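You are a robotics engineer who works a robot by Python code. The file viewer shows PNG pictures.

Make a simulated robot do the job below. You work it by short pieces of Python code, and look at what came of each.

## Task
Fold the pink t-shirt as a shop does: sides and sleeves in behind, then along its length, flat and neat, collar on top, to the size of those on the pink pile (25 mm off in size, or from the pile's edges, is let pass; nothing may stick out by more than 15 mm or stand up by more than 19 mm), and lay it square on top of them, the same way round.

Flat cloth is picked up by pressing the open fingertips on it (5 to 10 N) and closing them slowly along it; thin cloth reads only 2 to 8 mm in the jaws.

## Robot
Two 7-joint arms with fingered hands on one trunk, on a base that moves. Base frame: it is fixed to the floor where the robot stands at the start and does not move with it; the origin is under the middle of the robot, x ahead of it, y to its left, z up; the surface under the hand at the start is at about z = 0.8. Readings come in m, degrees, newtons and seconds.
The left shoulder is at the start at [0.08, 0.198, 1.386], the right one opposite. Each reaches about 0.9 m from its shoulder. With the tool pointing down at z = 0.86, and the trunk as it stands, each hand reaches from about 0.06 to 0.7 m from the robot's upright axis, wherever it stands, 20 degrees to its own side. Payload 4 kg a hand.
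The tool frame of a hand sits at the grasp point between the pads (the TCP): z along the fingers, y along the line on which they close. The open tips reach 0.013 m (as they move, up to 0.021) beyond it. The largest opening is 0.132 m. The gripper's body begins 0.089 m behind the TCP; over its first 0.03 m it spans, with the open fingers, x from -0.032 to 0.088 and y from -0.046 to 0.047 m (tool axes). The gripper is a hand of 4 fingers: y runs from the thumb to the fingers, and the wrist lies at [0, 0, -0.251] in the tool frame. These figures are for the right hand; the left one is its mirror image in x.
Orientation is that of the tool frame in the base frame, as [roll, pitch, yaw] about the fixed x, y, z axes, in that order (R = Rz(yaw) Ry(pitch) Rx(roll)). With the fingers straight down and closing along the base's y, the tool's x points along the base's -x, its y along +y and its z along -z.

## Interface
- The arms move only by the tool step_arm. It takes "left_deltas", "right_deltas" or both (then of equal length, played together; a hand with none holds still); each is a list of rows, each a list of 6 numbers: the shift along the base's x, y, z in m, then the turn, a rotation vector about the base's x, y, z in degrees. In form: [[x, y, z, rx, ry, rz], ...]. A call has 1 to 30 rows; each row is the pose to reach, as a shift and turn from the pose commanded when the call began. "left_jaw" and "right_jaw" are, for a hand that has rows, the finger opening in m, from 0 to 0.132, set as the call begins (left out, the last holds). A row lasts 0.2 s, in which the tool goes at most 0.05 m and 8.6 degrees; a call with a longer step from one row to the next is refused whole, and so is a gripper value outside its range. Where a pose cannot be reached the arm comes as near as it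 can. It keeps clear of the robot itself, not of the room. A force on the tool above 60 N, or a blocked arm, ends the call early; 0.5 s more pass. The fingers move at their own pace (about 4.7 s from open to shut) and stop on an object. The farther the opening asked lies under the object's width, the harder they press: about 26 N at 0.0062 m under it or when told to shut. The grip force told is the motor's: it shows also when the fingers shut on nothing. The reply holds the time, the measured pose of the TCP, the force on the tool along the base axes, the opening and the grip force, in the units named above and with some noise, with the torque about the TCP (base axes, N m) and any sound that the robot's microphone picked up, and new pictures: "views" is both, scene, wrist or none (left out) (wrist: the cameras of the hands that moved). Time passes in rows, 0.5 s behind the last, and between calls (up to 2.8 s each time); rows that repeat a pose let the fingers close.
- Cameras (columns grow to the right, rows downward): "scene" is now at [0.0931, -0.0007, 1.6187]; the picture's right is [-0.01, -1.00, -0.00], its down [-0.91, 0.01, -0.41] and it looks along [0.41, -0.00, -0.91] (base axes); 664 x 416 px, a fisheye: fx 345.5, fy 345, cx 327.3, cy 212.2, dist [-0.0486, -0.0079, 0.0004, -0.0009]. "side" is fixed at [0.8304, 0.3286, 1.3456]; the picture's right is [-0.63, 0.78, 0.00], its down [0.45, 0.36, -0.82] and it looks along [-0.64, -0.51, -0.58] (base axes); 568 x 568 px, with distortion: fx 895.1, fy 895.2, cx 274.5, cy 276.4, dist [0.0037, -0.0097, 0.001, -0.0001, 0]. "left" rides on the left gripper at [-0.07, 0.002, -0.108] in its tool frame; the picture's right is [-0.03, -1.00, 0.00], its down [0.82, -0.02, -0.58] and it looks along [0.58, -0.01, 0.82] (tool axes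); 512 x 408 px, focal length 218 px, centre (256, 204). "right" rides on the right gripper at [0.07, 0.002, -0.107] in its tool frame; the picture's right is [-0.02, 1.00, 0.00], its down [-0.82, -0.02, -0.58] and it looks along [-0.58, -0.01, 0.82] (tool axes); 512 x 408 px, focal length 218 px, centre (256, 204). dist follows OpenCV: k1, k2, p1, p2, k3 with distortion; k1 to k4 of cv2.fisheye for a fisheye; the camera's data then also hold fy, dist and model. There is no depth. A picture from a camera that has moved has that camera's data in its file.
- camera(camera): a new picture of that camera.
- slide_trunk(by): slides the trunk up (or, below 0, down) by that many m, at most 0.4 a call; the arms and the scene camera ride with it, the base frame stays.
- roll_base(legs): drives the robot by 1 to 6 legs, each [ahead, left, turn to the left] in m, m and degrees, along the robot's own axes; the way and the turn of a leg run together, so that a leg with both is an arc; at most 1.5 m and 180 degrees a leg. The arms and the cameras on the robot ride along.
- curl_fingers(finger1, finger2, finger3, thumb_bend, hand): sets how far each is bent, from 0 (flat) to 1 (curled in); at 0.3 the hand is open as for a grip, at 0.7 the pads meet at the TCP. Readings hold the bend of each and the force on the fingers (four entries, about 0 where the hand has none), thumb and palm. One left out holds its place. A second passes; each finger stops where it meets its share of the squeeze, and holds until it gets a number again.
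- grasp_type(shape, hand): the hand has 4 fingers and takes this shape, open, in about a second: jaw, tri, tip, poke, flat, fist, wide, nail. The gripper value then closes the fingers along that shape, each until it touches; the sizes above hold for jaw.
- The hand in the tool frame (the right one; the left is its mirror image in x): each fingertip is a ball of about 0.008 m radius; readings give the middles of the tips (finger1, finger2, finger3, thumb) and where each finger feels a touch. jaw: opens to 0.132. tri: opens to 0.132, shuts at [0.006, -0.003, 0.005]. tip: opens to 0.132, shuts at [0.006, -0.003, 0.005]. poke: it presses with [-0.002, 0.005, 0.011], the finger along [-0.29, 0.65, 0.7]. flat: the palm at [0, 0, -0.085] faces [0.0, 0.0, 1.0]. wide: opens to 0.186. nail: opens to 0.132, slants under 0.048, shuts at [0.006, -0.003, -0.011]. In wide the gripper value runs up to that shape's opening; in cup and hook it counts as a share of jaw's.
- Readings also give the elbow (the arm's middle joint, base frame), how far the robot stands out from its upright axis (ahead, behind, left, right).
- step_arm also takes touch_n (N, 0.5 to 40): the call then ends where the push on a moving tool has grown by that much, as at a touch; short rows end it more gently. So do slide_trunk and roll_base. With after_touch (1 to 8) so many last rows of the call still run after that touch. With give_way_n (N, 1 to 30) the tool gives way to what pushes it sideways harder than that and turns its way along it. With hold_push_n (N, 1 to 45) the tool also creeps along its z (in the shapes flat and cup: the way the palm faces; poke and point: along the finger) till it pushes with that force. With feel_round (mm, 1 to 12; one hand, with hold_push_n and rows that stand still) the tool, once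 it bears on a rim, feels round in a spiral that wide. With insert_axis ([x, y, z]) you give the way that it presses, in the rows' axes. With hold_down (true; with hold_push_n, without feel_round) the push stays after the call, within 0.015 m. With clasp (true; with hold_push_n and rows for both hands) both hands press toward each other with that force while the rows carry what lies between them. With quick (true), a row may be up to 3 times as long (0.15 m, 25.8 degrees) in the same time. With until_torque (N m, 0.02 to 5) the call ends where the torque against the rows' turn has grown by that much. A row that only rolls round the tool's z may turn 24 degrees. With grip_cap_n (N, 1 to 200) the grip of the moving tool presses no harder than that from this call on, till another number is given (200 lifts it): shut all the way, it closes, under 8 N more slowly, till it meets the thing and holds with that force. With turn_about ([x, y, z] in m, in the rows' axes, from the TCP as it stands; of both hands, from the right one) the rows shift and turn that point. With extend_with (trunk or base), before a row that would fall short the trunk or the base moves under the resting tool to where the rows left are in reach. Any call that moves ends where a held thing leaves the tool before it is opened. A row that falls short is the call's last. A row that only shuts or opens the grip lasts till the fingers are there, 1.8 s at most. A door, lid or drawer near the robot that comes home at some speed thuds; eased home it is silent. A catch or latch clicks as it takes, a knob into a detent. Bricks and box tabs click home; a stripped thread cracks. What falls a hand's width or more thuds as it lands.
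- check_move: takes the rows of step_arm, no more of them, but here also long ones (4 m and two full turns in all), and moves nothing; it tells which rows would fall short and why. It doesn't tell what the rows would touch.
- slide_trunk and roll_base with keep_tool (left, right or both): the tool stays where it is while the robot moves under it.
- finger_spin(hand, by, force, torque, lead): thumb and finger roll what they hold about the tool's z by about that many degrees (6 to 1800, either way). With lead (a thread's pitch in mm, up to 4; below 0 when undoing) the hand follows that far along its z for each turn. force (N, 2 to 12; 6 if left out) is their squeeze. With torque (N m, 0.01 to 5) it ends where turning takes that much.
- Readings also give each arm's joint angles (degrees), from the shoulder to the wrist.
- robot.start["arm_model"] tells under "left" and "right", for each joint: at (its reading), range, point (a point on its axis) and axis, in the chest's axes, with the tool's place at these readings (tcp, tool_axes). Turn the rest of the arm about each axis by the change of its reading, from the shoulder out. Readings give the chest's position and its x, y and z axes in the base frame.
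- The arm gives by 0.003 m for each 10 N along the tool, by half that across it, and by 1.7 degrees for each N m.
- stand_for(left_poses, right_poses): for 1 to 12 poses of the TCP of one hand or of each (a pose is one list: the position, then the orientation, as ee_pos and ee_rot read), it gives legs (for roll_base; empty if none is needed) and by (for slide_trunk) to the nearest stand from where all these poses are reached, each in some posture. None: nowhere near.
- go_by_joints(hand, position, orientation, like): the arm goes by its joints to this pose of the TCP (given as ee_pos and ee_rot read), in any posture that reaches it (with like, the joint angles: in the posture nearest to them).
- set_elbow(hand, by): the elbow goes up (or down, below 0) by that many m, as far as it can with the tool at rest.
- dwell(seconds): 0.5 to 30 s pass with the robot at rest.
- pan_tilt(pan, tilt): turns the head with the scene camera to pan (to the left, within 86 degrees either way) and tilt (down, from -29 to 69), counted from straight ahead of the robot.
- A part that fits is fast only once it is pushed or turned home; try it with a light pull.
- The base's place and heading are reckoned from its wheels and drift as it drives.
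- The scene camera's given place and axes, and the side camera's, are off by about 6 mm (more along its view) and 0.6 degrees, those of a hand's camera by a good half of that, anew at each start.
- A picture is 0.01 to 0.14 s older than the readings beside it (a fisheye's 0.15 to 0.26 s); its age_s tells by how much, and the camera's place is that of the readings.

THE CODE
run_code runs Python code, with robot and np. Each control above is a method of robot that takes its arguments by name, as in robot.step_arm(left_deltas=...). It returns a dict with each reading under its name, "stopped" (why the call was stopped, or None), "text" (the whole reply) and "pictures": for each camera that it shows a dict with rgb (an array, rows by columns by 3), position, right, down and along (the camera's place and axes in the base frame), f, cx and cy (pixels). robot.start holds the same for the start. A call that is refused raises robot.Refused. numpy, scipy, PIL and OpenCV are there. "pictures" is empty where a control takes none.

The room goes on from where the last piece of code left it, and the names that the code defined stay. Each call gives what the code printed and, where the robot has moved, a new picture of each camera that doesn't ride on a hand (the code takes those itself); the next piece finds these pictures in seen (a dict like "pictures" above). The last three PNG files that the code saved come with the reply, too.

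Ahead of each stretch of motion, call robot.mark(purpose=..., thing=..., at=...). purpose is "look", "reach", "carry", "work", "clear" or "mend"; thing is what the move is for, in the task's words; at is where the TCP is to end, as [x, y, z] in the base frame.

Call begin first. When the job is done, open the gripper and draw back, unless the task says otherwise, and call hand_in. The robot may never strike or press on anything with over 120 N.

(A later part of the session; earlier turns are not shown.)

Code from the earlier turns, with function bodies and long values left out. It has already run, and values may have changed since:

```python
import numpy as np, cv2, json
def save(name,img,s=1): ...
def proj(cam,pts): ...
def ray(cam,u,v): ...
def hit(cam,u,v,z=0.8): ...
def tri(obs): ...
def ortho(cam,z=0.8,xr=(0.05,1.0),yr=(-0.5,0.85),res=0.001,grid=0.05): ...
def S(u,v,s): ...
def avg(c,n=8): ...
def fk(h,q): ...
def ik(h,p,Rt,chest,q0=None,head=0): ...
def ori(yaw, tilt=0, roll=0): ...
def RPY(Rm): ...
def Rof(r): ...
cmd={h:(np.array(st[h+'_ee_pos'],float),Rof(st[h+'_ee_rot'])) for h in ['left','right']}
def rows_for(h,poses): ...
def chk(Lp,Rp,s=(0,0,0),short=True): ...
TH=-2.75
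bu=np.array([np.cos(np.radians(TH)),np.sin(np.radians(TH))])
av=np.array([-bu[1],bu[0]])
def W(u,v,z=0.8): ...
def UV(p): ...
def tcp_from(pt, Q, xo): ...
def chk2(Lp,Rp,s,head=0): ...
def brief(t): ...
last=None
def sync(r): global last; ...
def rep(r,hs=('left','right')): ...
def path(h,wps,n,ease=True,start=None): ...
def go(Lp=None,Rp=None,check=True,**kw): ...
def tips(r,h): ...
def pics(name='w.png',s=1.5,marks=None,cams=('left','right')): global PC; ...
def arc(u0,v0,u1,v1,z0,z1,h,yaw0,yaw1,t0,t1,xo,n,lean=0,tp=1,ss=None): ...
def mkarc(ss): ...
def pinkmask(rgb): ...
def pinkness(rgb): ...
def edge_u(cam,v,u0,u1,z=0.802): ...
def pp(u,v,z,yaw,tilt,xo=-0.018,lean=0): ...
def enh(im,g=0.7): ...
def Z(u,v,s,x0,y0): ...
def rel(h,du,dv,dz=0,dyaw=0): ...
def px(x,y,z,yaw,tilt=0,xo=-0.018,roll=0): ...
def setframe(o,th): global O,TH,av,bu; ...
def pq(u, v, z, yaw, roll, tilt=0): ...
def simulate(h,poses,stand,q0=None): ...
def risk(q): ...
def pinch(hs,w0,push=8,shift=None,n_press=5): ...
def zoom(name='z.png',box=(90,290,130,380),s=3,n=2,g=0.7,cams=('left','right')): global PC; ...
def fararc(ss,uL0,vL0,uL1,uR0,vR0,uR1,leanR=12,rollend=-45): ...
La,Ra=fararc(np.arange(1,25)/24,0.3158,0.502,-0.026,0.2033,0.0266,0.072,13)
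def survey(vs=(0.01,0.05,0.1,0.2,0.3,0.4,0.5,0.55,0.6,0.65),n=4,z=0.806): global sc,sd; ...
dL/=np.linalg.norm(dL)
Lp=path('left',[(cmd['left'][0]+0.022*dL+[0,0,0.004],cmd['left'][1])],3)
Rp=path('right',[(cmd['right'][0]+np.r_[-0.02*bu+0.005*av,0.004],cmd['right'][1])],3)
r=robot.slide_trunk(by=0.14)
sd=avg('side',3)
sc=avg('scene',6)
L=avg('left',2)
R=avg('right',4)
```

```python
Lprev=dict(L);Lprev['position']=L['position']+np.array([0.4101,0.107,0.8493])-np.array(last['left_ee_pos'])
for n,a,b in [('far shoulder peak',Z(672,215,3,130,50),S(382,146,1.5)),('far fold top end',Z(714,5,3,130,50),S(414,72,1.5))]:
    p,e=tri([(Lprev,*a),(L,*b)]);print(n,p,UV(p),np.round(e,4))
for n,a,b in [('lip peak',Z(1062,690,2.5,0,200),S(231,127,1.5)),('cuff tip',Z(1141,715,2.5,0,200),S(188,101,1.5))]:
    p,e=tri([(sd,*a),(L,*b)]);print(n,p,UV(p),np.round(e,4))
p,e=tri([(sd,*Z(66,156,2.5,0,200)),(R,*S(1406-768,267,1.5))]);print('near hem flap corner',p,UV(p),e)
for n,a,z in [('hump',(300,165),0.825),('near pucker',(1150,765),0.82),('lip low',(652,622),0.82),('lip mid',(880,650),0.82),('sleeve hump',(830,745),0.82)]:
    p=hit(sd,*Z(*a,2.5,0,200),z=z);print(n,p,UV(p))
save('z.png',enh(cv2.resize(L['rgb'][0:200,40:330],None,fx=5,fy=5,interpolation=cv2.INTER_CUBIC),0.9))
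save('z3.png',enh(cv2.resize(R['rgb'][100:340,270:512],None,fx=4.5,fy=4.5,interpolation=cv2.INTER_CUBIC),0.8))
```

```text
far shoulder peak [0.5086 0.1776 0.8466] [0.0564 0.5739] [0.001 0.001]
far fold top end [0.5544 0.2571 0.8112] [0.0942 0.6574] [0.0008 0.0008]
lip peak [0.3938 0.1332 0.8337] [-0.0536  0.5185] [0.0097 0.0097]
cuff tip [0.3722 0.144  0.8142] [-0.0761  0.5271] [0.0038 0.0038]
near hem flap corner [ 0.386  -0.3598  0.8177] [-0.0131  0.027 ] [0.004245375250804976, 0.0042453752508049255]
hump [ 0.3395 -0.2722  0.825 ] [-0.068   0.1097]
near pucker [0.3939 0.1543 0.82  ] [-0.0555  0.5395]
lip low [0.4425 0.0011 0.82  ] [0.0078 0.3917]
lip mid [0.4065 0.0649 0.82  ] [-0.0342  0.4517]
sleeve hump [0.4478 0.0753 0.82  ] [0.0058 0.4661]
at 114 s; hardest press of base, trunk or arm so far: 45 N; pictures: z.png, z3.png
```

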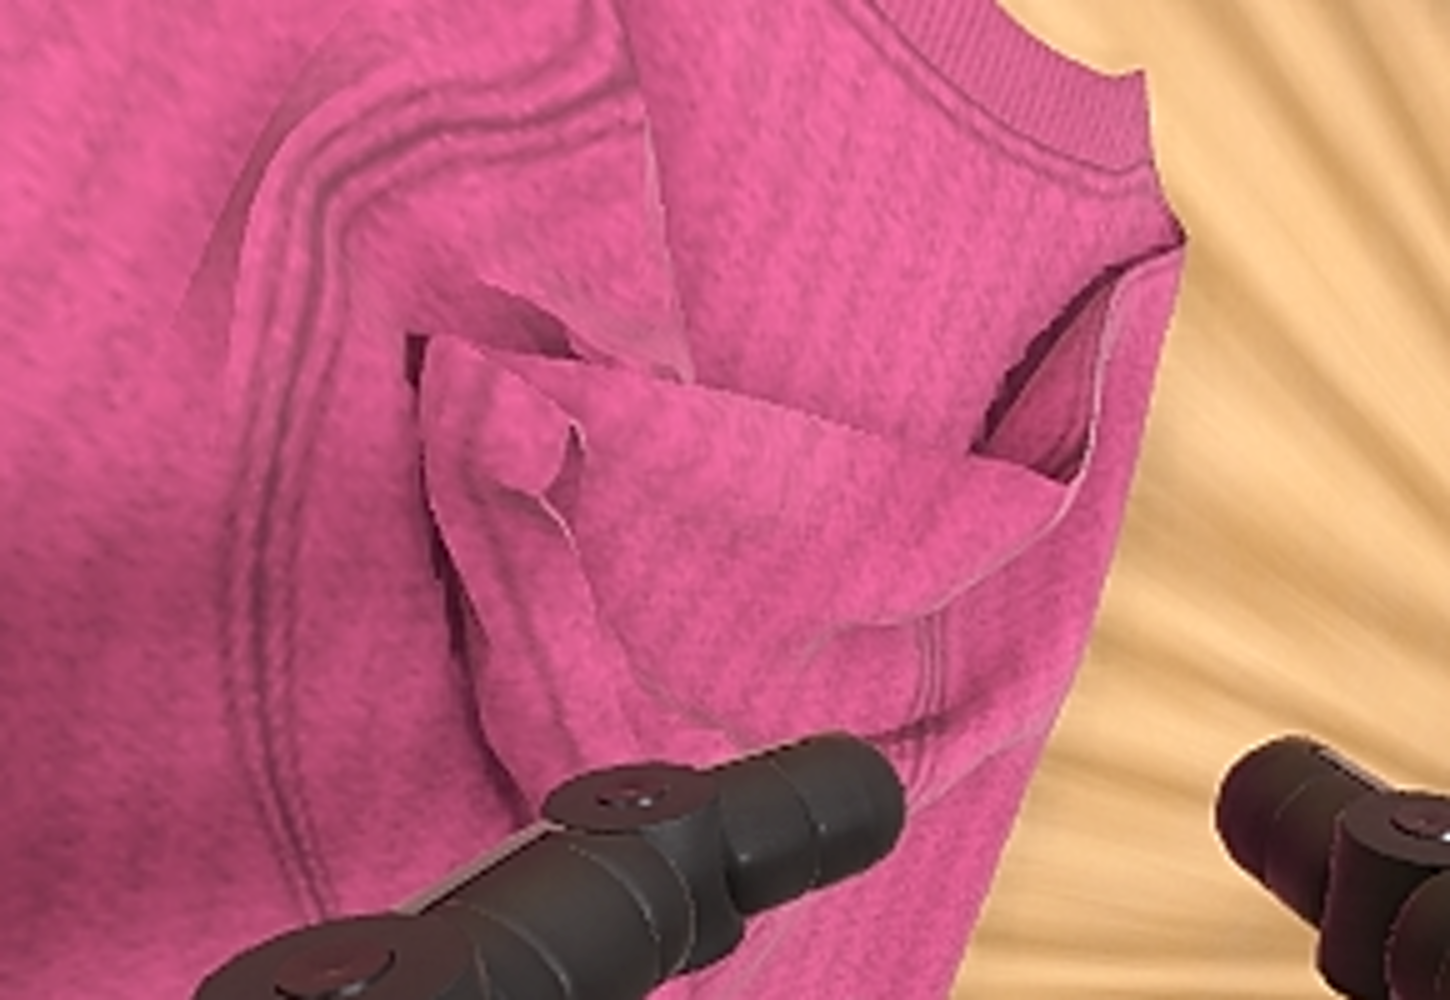

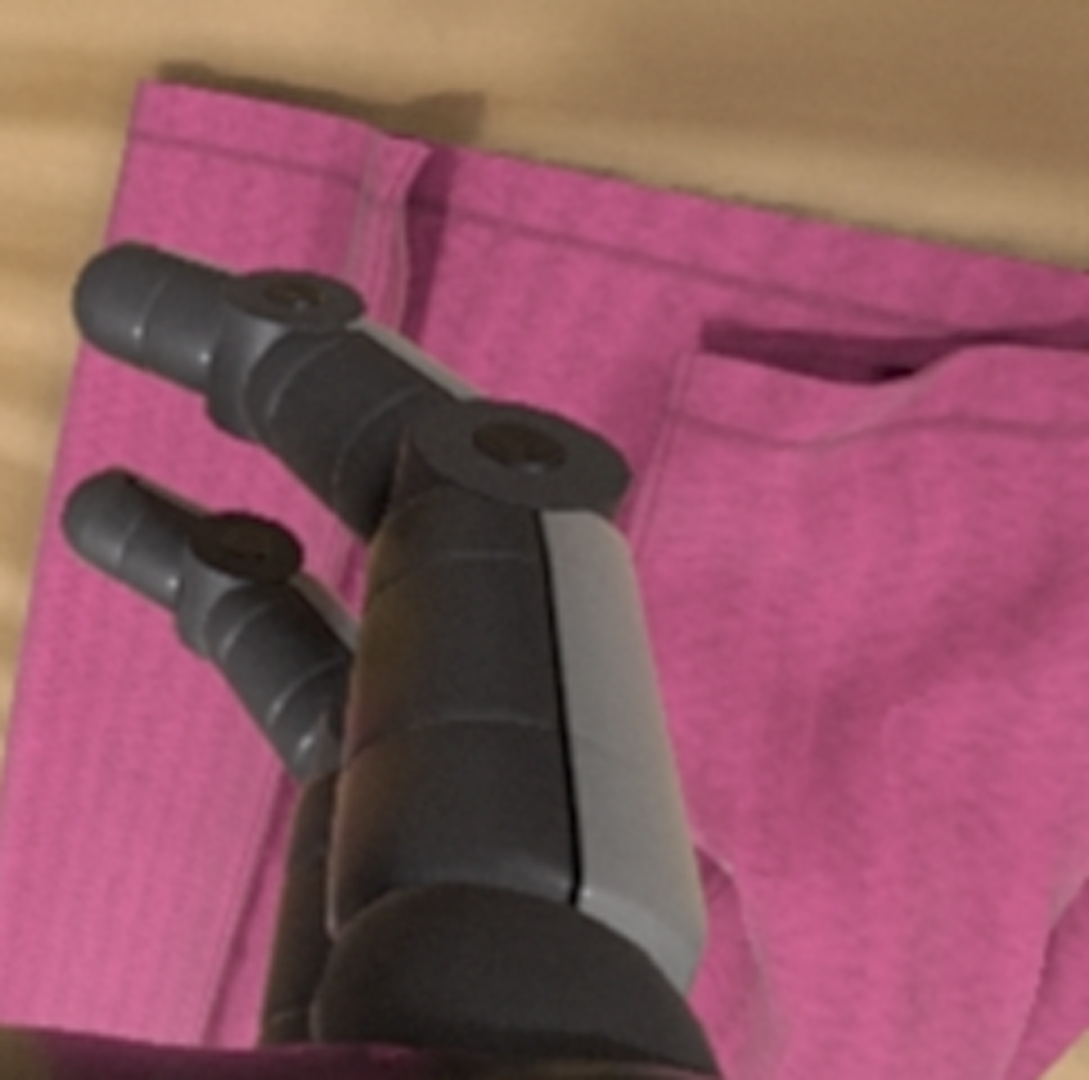

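```python
ST=lambda: (last['chest position'][0],last['chest position'][1],last['robot x, y, heading'][2],last['chest position'][2]-1.386)
def safe(Lp,Rp,step=2):
    for h,PP in [('left',Lp),('right',Rp)]:
        if PP:
            o=simulate(h,PP[step-1::step],ST());print(h,'err %.1f'%max(e for q,e,a in o),'risk',np.round([risk(q)*1000 for q,e,a in o]),np.round(o[-1][0]))
sync(last)
yl=TH+31
Lp=path('left',[pq(-0.03,0.49,0.92,70,-20),pq(-0.030,0.500,0.856,yl,0,-3)],15)
Lp+=path('left',[pq(-0.036,0.497,0.8215,yl,0,-3)],6,start=Lp[-1])
Rp=path('right',[pq(-0.01,0.09,0.92,40,-20,4),pq(-0.072,0.118,0.852,TH,0)],15)
Rp+=path('right',[pq(-0.070,0.103,0.8165,TH,0)],6,start=Rp[-1])
safe(Lp,Rp)
print(chk(Lp,Rp))
```

```text
left err 0.0 risk [-63. -28.   8.  22.  18.  13.   9.   8.   7.   7.] [   5.  -31.   30.  100.  138.  119. -103.]
right err 0.0 risk [-14. -31. -39. -36. -31. -25. -20. -18. -15. -12.] [ -7. -36.  35.  98. 140. 119.  55.]
left hand would fall short: row 7, 8, 9, 10, 11, 12, 13, 14, 15, 16, 17, 18, 19, 20, 21 (row 7: the arm would meet the robot's body; short by 0.007 m and 5.0 degrees; another posture of the arm reaches the last pose; with extend_w
at 114 s; hardest press of base, trunk or arm so far: 45 N; pictures: scene, side
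```

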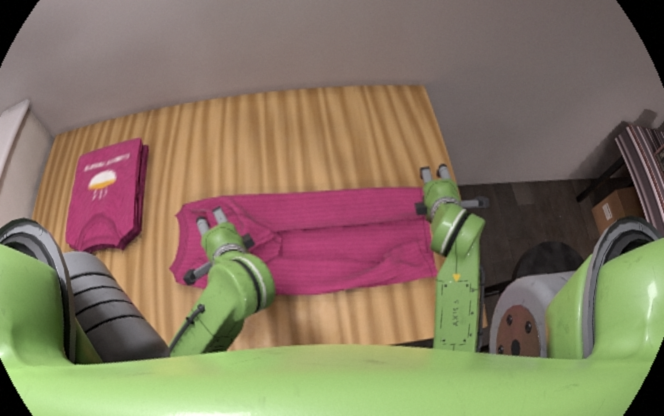

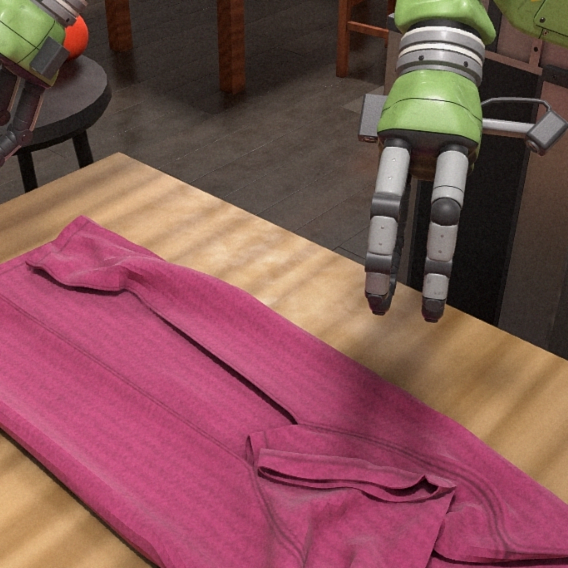

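```python
Lp=path('left',[pq(-0.03,0.485,0.92,70,-14,-16),pq(-0.030,0.498,0.856,yl,3,-7)],15)
Lp+=path('left',[pq(-0.036,0.495,0.823,yl,2,-6)],6,start=Lp[-1])
safe(Lp,Rp)
robot.mark(purpose='work',thing='pat the cuff and hem of the pink t-shirt flat',at=Lp[-1][0].tolist())
r=go(Lp,Rp)
print(tips(r,'left')[:,2],tips(r,'right')[:,2])
pics()
```

```text
left err 0.0 risk [-68. -49. -31. -20.  -9.  -3.  -0.   0.   1.   1.] [  1. -33.  32.  99. 137. 116. -97.]
right err 0.0 risk [-14. -31. -39. -36. -31. -25. -20. -18. -15. -12.] [ -7. -36.  35.  98. 140. 119.  55.]
Traceback (most recent call last):
  File "code49", line 6, in <module>
    r=go(Lp,Rp)
  File "code11", line 22, in go
    r=robot.step_arm(**a,**kw)
Refused: row 6 steps farther than a row can; nothing moved
at 114 s; hardest press of base, trunk or arm so far: 45 N; pictures: scene, side
```

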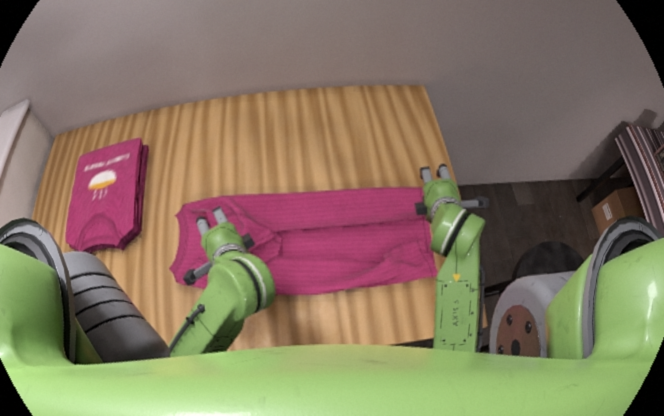

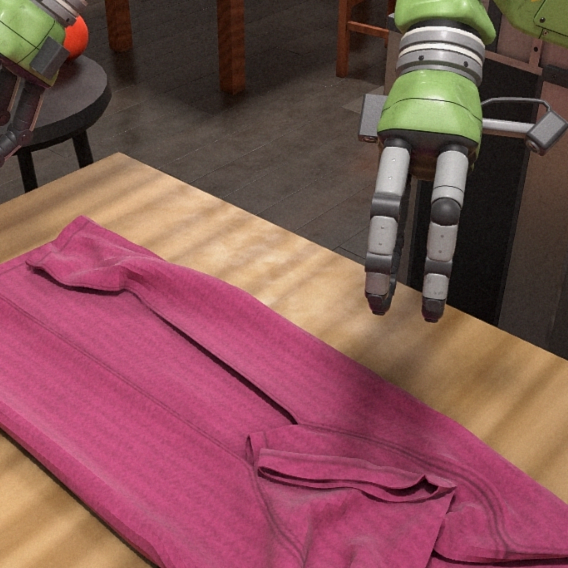

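```python
Lp=path('left',[pq(-0.03,0.485,0.92,70,-14,-16),pq(-0.030,0.498,0.856,yl,3,-7)],20)
Lp+=path('left',[pq(-0.036,0.495,0.823,yl,2,-6)],6,start=Lp[-1])
Rp=path('right',[pq(-0.01,0.09,0.92,40,-20,4),pq(-0.072,0.118,0.852,TH,0)],20)
Rp+=path('right',[pq(-0.070,0.103,0.8165,TH,0)],6,start=Rp[-1])
robot.mark(purpose='work',thing='pat the cuff and hem of the pink t-shirt flat',at=Lp[-1][0].tolist())
r=go(Lp,Rp)
print(tips(r,'left')[:,2],tips(r,'right')[:,2])
pics()
```

```text
t 119.3 stopped None base [0.039, -0.0686, -7.0] chest [0.0409, -0.0719, 1.382]
  left [0.4093, 0.1077, 0.8281] [178.0, 6.4, -154.6] F [-0.8, 2.3, 1.7] w 0.0355 g 0.0 ff [0.1, 0.0, 0.1, 0.0, 0.0, 0.0] q [0.9, -33.8, 32.0, 99.4, 137.3, 114.0, -96.4]
  right [0.3368, -0.2793, 0.8229] [-179.7, -0.2, 174.4] F [-0.8, 0.5, 0.2] w 0.0355 g 0.1 ff [0.0, 0.1, 0.0, 0.1, 0.1, 0.1] q [-7.0, -34.2, 31.9, 99.2, 139.0, 119.7, 54.7]
[0.8262 0.8214 0.8197 0.8243] [0.8173 0.817  0.8179 0.8176]
at 119 s; hardest press of base, trunk or arm so far: 45 N; pictures: scene, side, w.png
```

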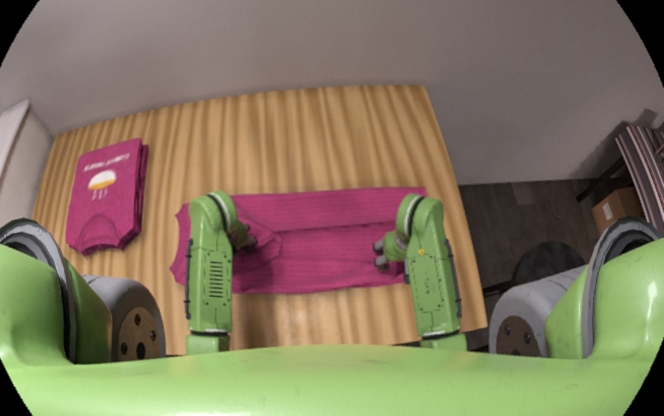

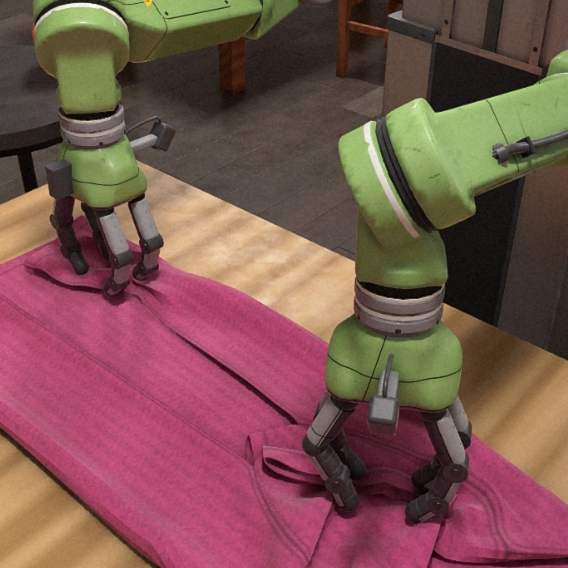

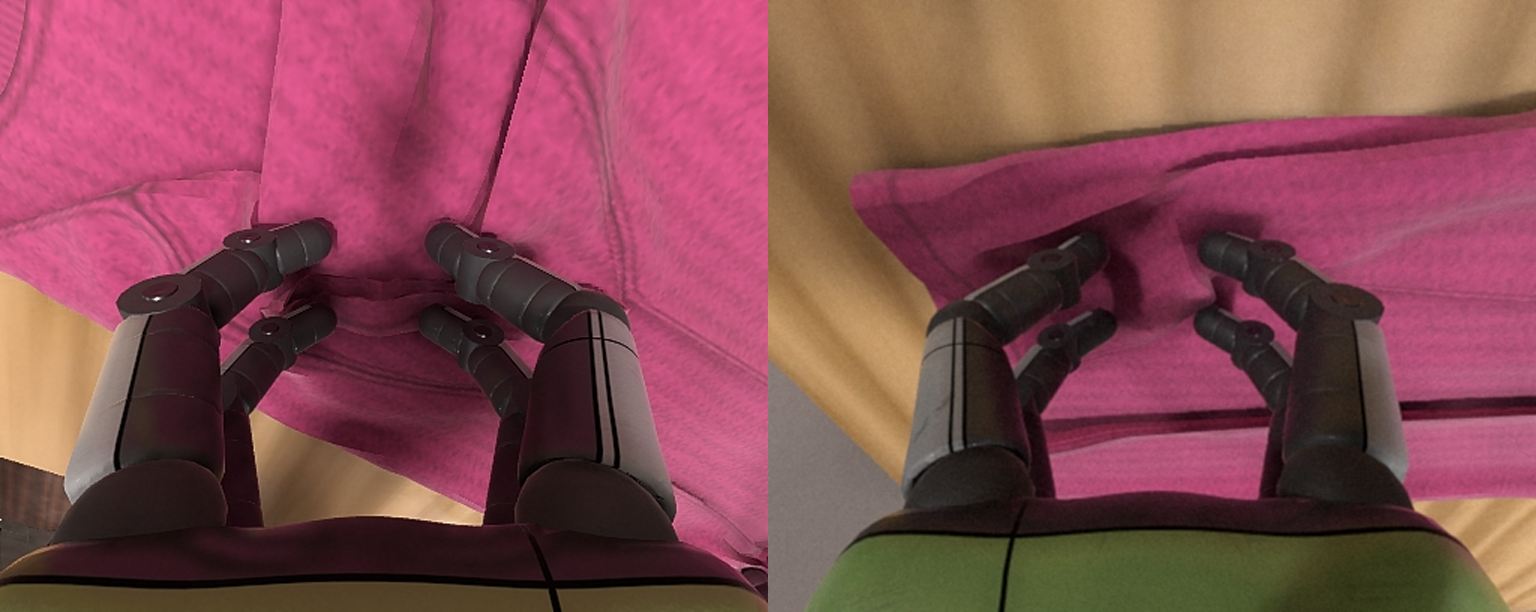

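```python
p,Q=cmd['right']
Rp=[(p+np.r_[-0.012*av*min((i+1)/5,1),-0.002],Q) for i in range(6)]
Rp+=path('right',[(Rp[-1][0]+[0,0,0.02],Q),(Rp[-1][0]+[0.01,-0.01,0.06],Q)],8,start=Rp[-1])
p,Q=cmd['left']
Lp=path('left',[(p+[0,0,0.025],Q)],4)
Lp+=path('left',[pq(0.0,0.52,0.878,22,10,-3),pq(0.06,0.565,0.878,15,15,0)],10,start=Lp[-1])
safe(Lp,Rp)
robot.mark(purpose='work',thing='smooth the hem and shoulder of the pink t-shirt',at=Lp[-1][0].tolist())
r=go(Lp,Rp,right_jaw=0.06)
pics()
```

```text
left err 0.0 risk [2. 2. 1. 2. 3. 4. 4.] [   5.  -14.   46.   70.  115.  135. -127.]
right err 0.0 risk [-9. -7. -6. -7. -6. -4. -3.] [ -2. -38.  42. 101. 131. 133.  41.]
t 123.0 stopped None base [0.039, -0.0686, -7.0] chest [0.0418, -0.0719, 1.3819]
  left [0.5125, 0.1666, 0.8829] [165.0, 0.0, -165.1] F [0.1, 1.7, 1.2] w 0.0355 g 0.0 ff [0.1, 0.1, 0.0, 0.1, 0.1, 0.1] q [5.6, -14.1, 46.0, 70.6, 114.7, 134.9, -127.6]
  right [0.3469, -0.301, 0.8801] [-179.7, -0.2, 174.5] F [-1.6, 0.3, -1.0] w 0.06 g 0.0 ff [0.0, 0.0, 0.0, 0.0, 0.0, 0.1] q [-2.2, -37.2, 42.1, 100.8, 129.8, 134.2, 40.7]
at 123 s; hardest press of base, trunk or arm so far: 45 N; pictures: scene, side, w.png
```

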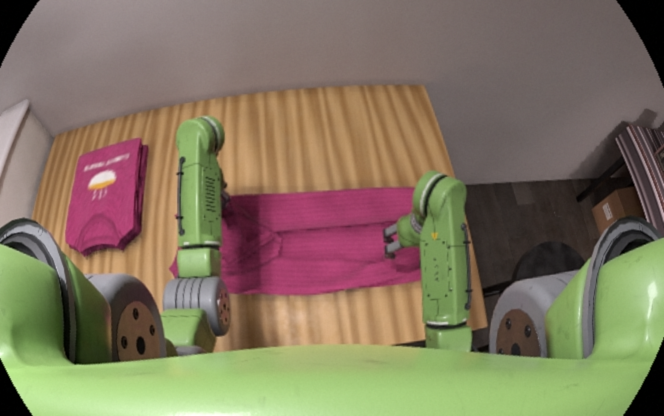

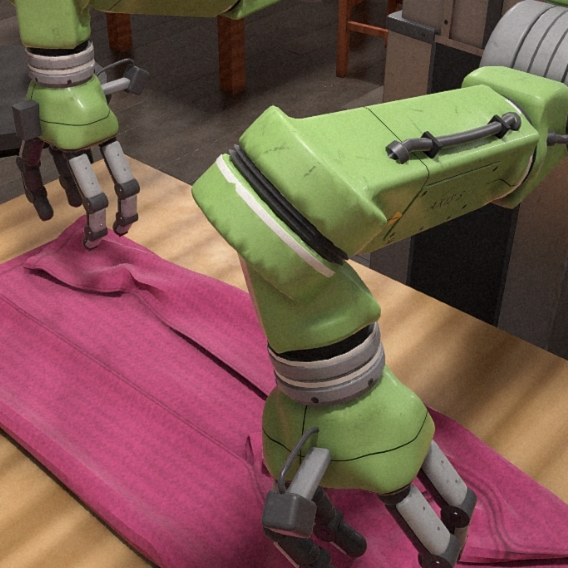

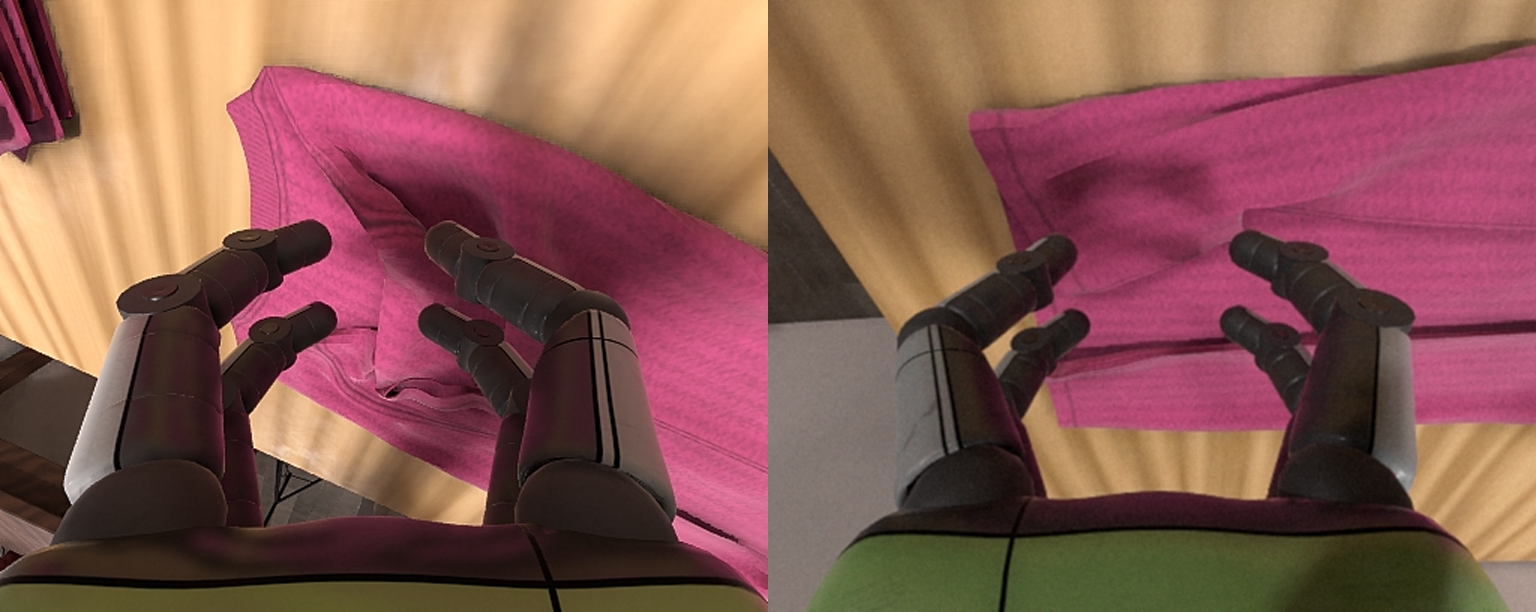

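```python
L3=avg('left',2)
im=enh(cv2.resize(L3['rgb'][30:290,130:400],None,fx=4.5,fy=4.5,interpolation=cv2.INTER_CUBIC),0.85)
for q,lab in [(np.array([0.5086,0.1776,0.8466]),'pk')]+[(W(u,v,0.815),'%.2f,%.2f'%(u,v)) for u in (0.03,0.07,0.11) for v in (0.52,0.56,0.60,0.64)]:
    u,v=proj(L3,q);c=(int((u-130+.5)*4.5),int((v-30+.5)*4.5));cv2.circle(im,c,4,(0,255,255),1);cv2.putText(im,lab,c,0,0.5,(0,255,255),1)
save('z.png',im)
im=enh(cv2.resize(L['rgb'][0:200,40:330],None,fx=4.5,fy=4.5,interpolation=cv2.INTER_CUBIC),0.85)
for q,lab in [(np.array([0.5086,0.1776,0.8466]),'pk')]+[(W(u,v,0.815),'%.2f,%.2f'%(u,v)) for u in (0.03,0.07,0.11) for v in (0.52,0.56,0.60,0.64)]:
    u,v=proj(L,q);c=(int((u-40+.5)*4.5),int((v+.5)*4.5));cv2.circle(im,c,4,(0,255,255),1);cv2.putText(im,lab,c,0,0.5,(0,255,255),1)
save('z2.png',im)
```

```text
at 123 s; hardest press of base, trunk or arm so far: 45 N; pictures: z.png, z2.png
```

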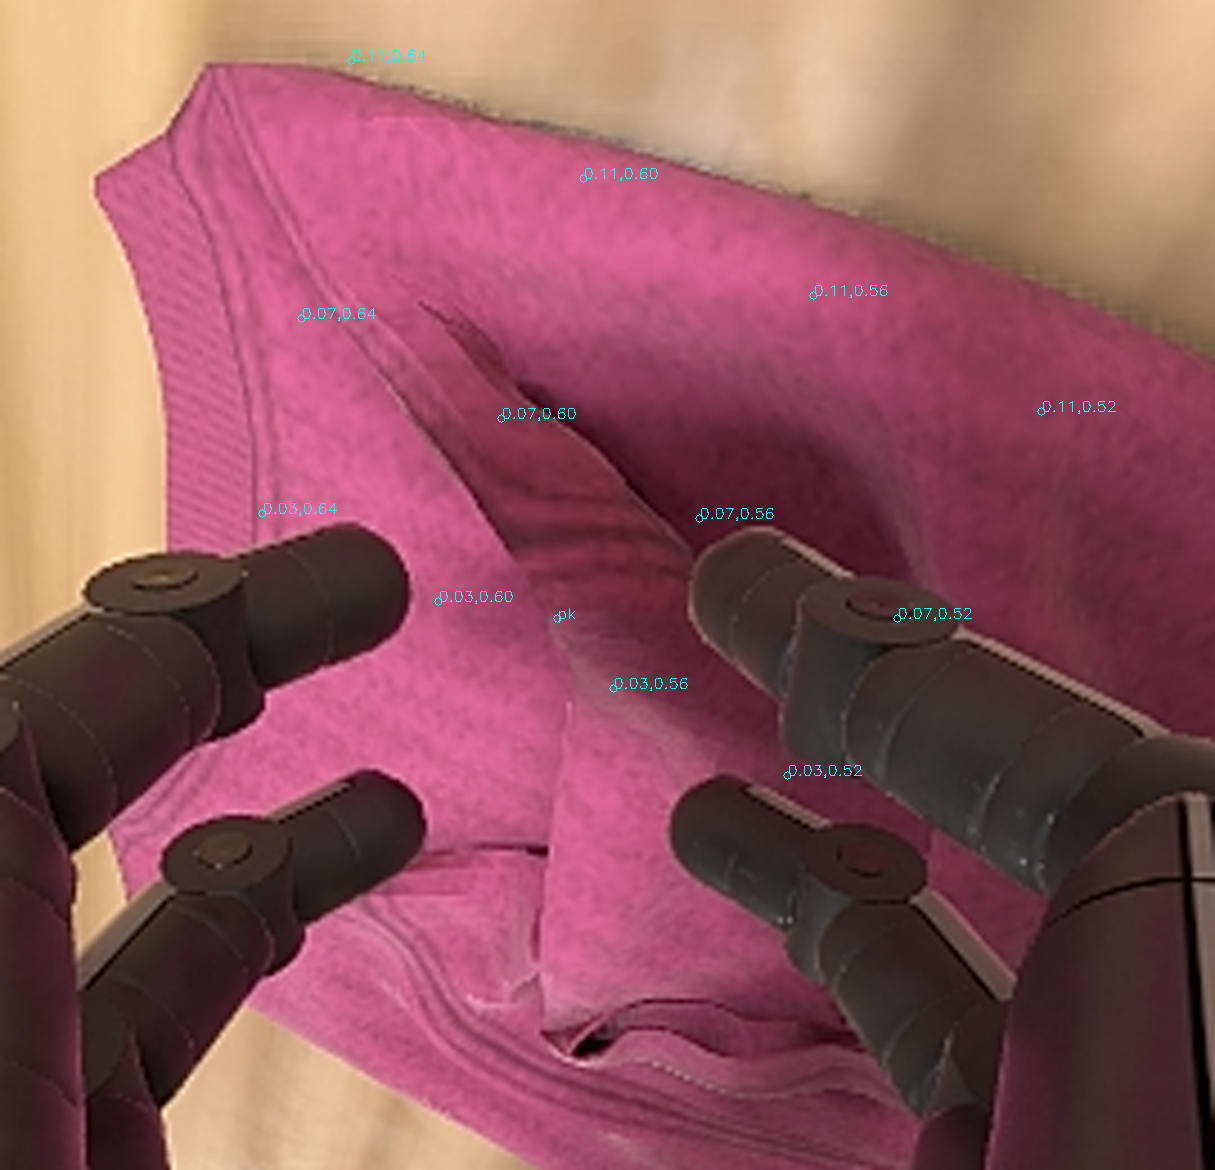

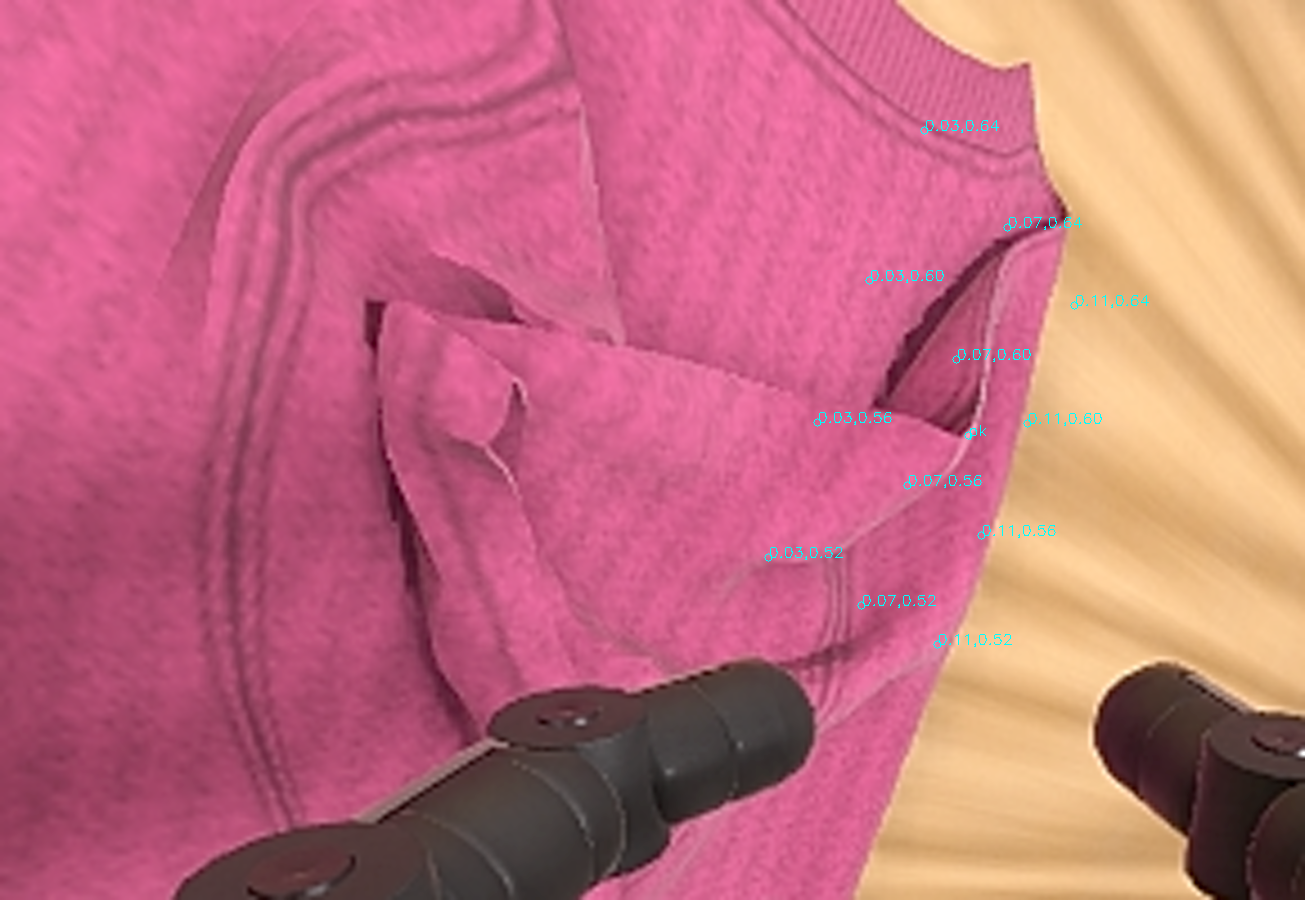

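```python
Lp=path('left',[pq(0.060,0.562,0.862,58,12,-3)],8)
Lp+=path('left',[pq(0.072,0.564,0.8215,58,10,-2)],7,start=Lp[-1])
safe(Lp,None)
robot.mark(purpose='work',thing='pat the shoulder of the pink t-shirt flat',at=Lp[-1][0].tolist())
r=go(Lp,None,left_jaw=0.004)
print(tips(r,'left')[:,2])
pics(cams=('left',),s=2)
```

```text
left err 0.0 risk [4. 3. 3. 3. 2. 1. 1.] [ 10.  -1.  29.  69. 126. 129. -82.]
t 126.4 stopped None base [0.039, -0.0686, -7.0] chest [0.042, -0.0719, 1.382]
  left [0.5235, 0.165, 0.8264] [169.9, 2.0, -122.1] F [0.1, 2.3, 0.5] w 0.004 g 0.0 ff [0.0, 0.1, 0.0, 0.0, 0.0, 0.0] q [9.9, -1.4, 28.3, 68.7, 126.3, 128.6, -82.0]
[0.8237 0.8221 0.8188 0.8202]
at 126 s; hardest press of base, trunk or arm so far: 45 N; pictures: scene, side, w.png
```

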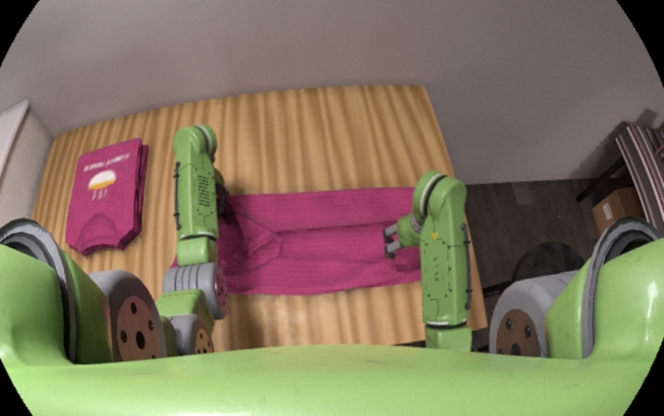

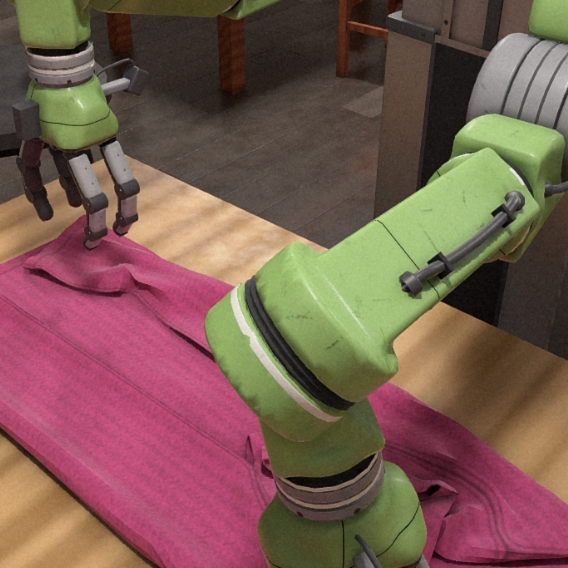

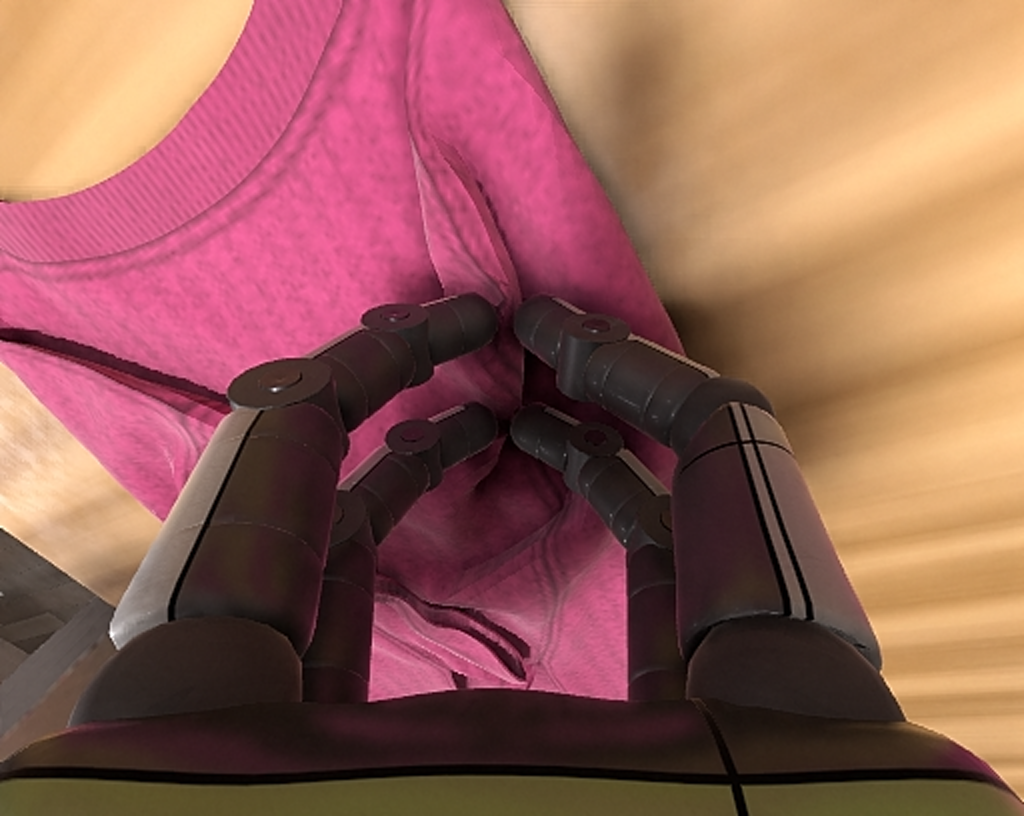

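```python
p,Q=cmd['left']
Lp=[(p-[0,0,0.003],Q),(p-[0,0,0.0045],Q),(p-[0,0,0.0045],Q)]
Lp+=path('left',[(p+[0,0,0.03],Q)],4,start=Lp[-1])
robot.mark(purpose='work',thing='pat the shoulder of the pink t-shirt flat',at=(p-[0,0,0.0045]).tolist())
r=go(Lp,None)
Lp=path('left',[pq(0.08,0.47,0.905,38,5),pq(0.09,0.33,0.92,10,0)],12)
safe(Lp,None)
robot.mark(purpose='reach',thing='hem of the pink t-shirt',at=W(0.10,0.03,0.82).tolist())
r=go(Lp,None,left_jaw=0.036)
sd=avg('side',3);sc=avg('scene',6)
save('o_scene.png',ortho(sc,z=0.806,xr=(0.15,0.8),yr=(-0.5,0.4),res=0.0007))
pics()
```

```text
t 128.2 stopped None base [0.039, -0.0686, -7.0] chest [0.042, -0.0718, 1.3819]
  left [0.5244, 0.1649, 0.8566] [170.0, 2.0, -122.1] F [-1.1, 0.2, 0.4] w 0.004 g 0.0 ff [0.1, 0.0, 0.0, 0.0, 0.0, 0.0] q [9.9, -3.6, 33.8, 69.8, 121.2, 136.1, -87.6]
left err 0.0 risk [ 2.  1. -2. -5. -6. -5.] [ -19.   -6.   45.   71.  125.  142. -109.]
t 131.8 stopped None base [0.039, -0.0686, -7.0] chest [0.042, -0.0726, 1.382]
  left [0.5184, -0.0687, 0.9253] [179.9, 0.0, -169.9] F [0.4, 0.5, 0.2] w 0.0355 g 0.1 ff [0.0, 0.0, 0.0, 0.0, 0.1, 0.1] q [-19.0, -6.0, 45.1, 70.9, 124.5, 141.9, -109.3]
at 132 s; hardest press of base, trunk or arm so far: 45 N; pictures: scene, side, o_scene.png, w.png
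```

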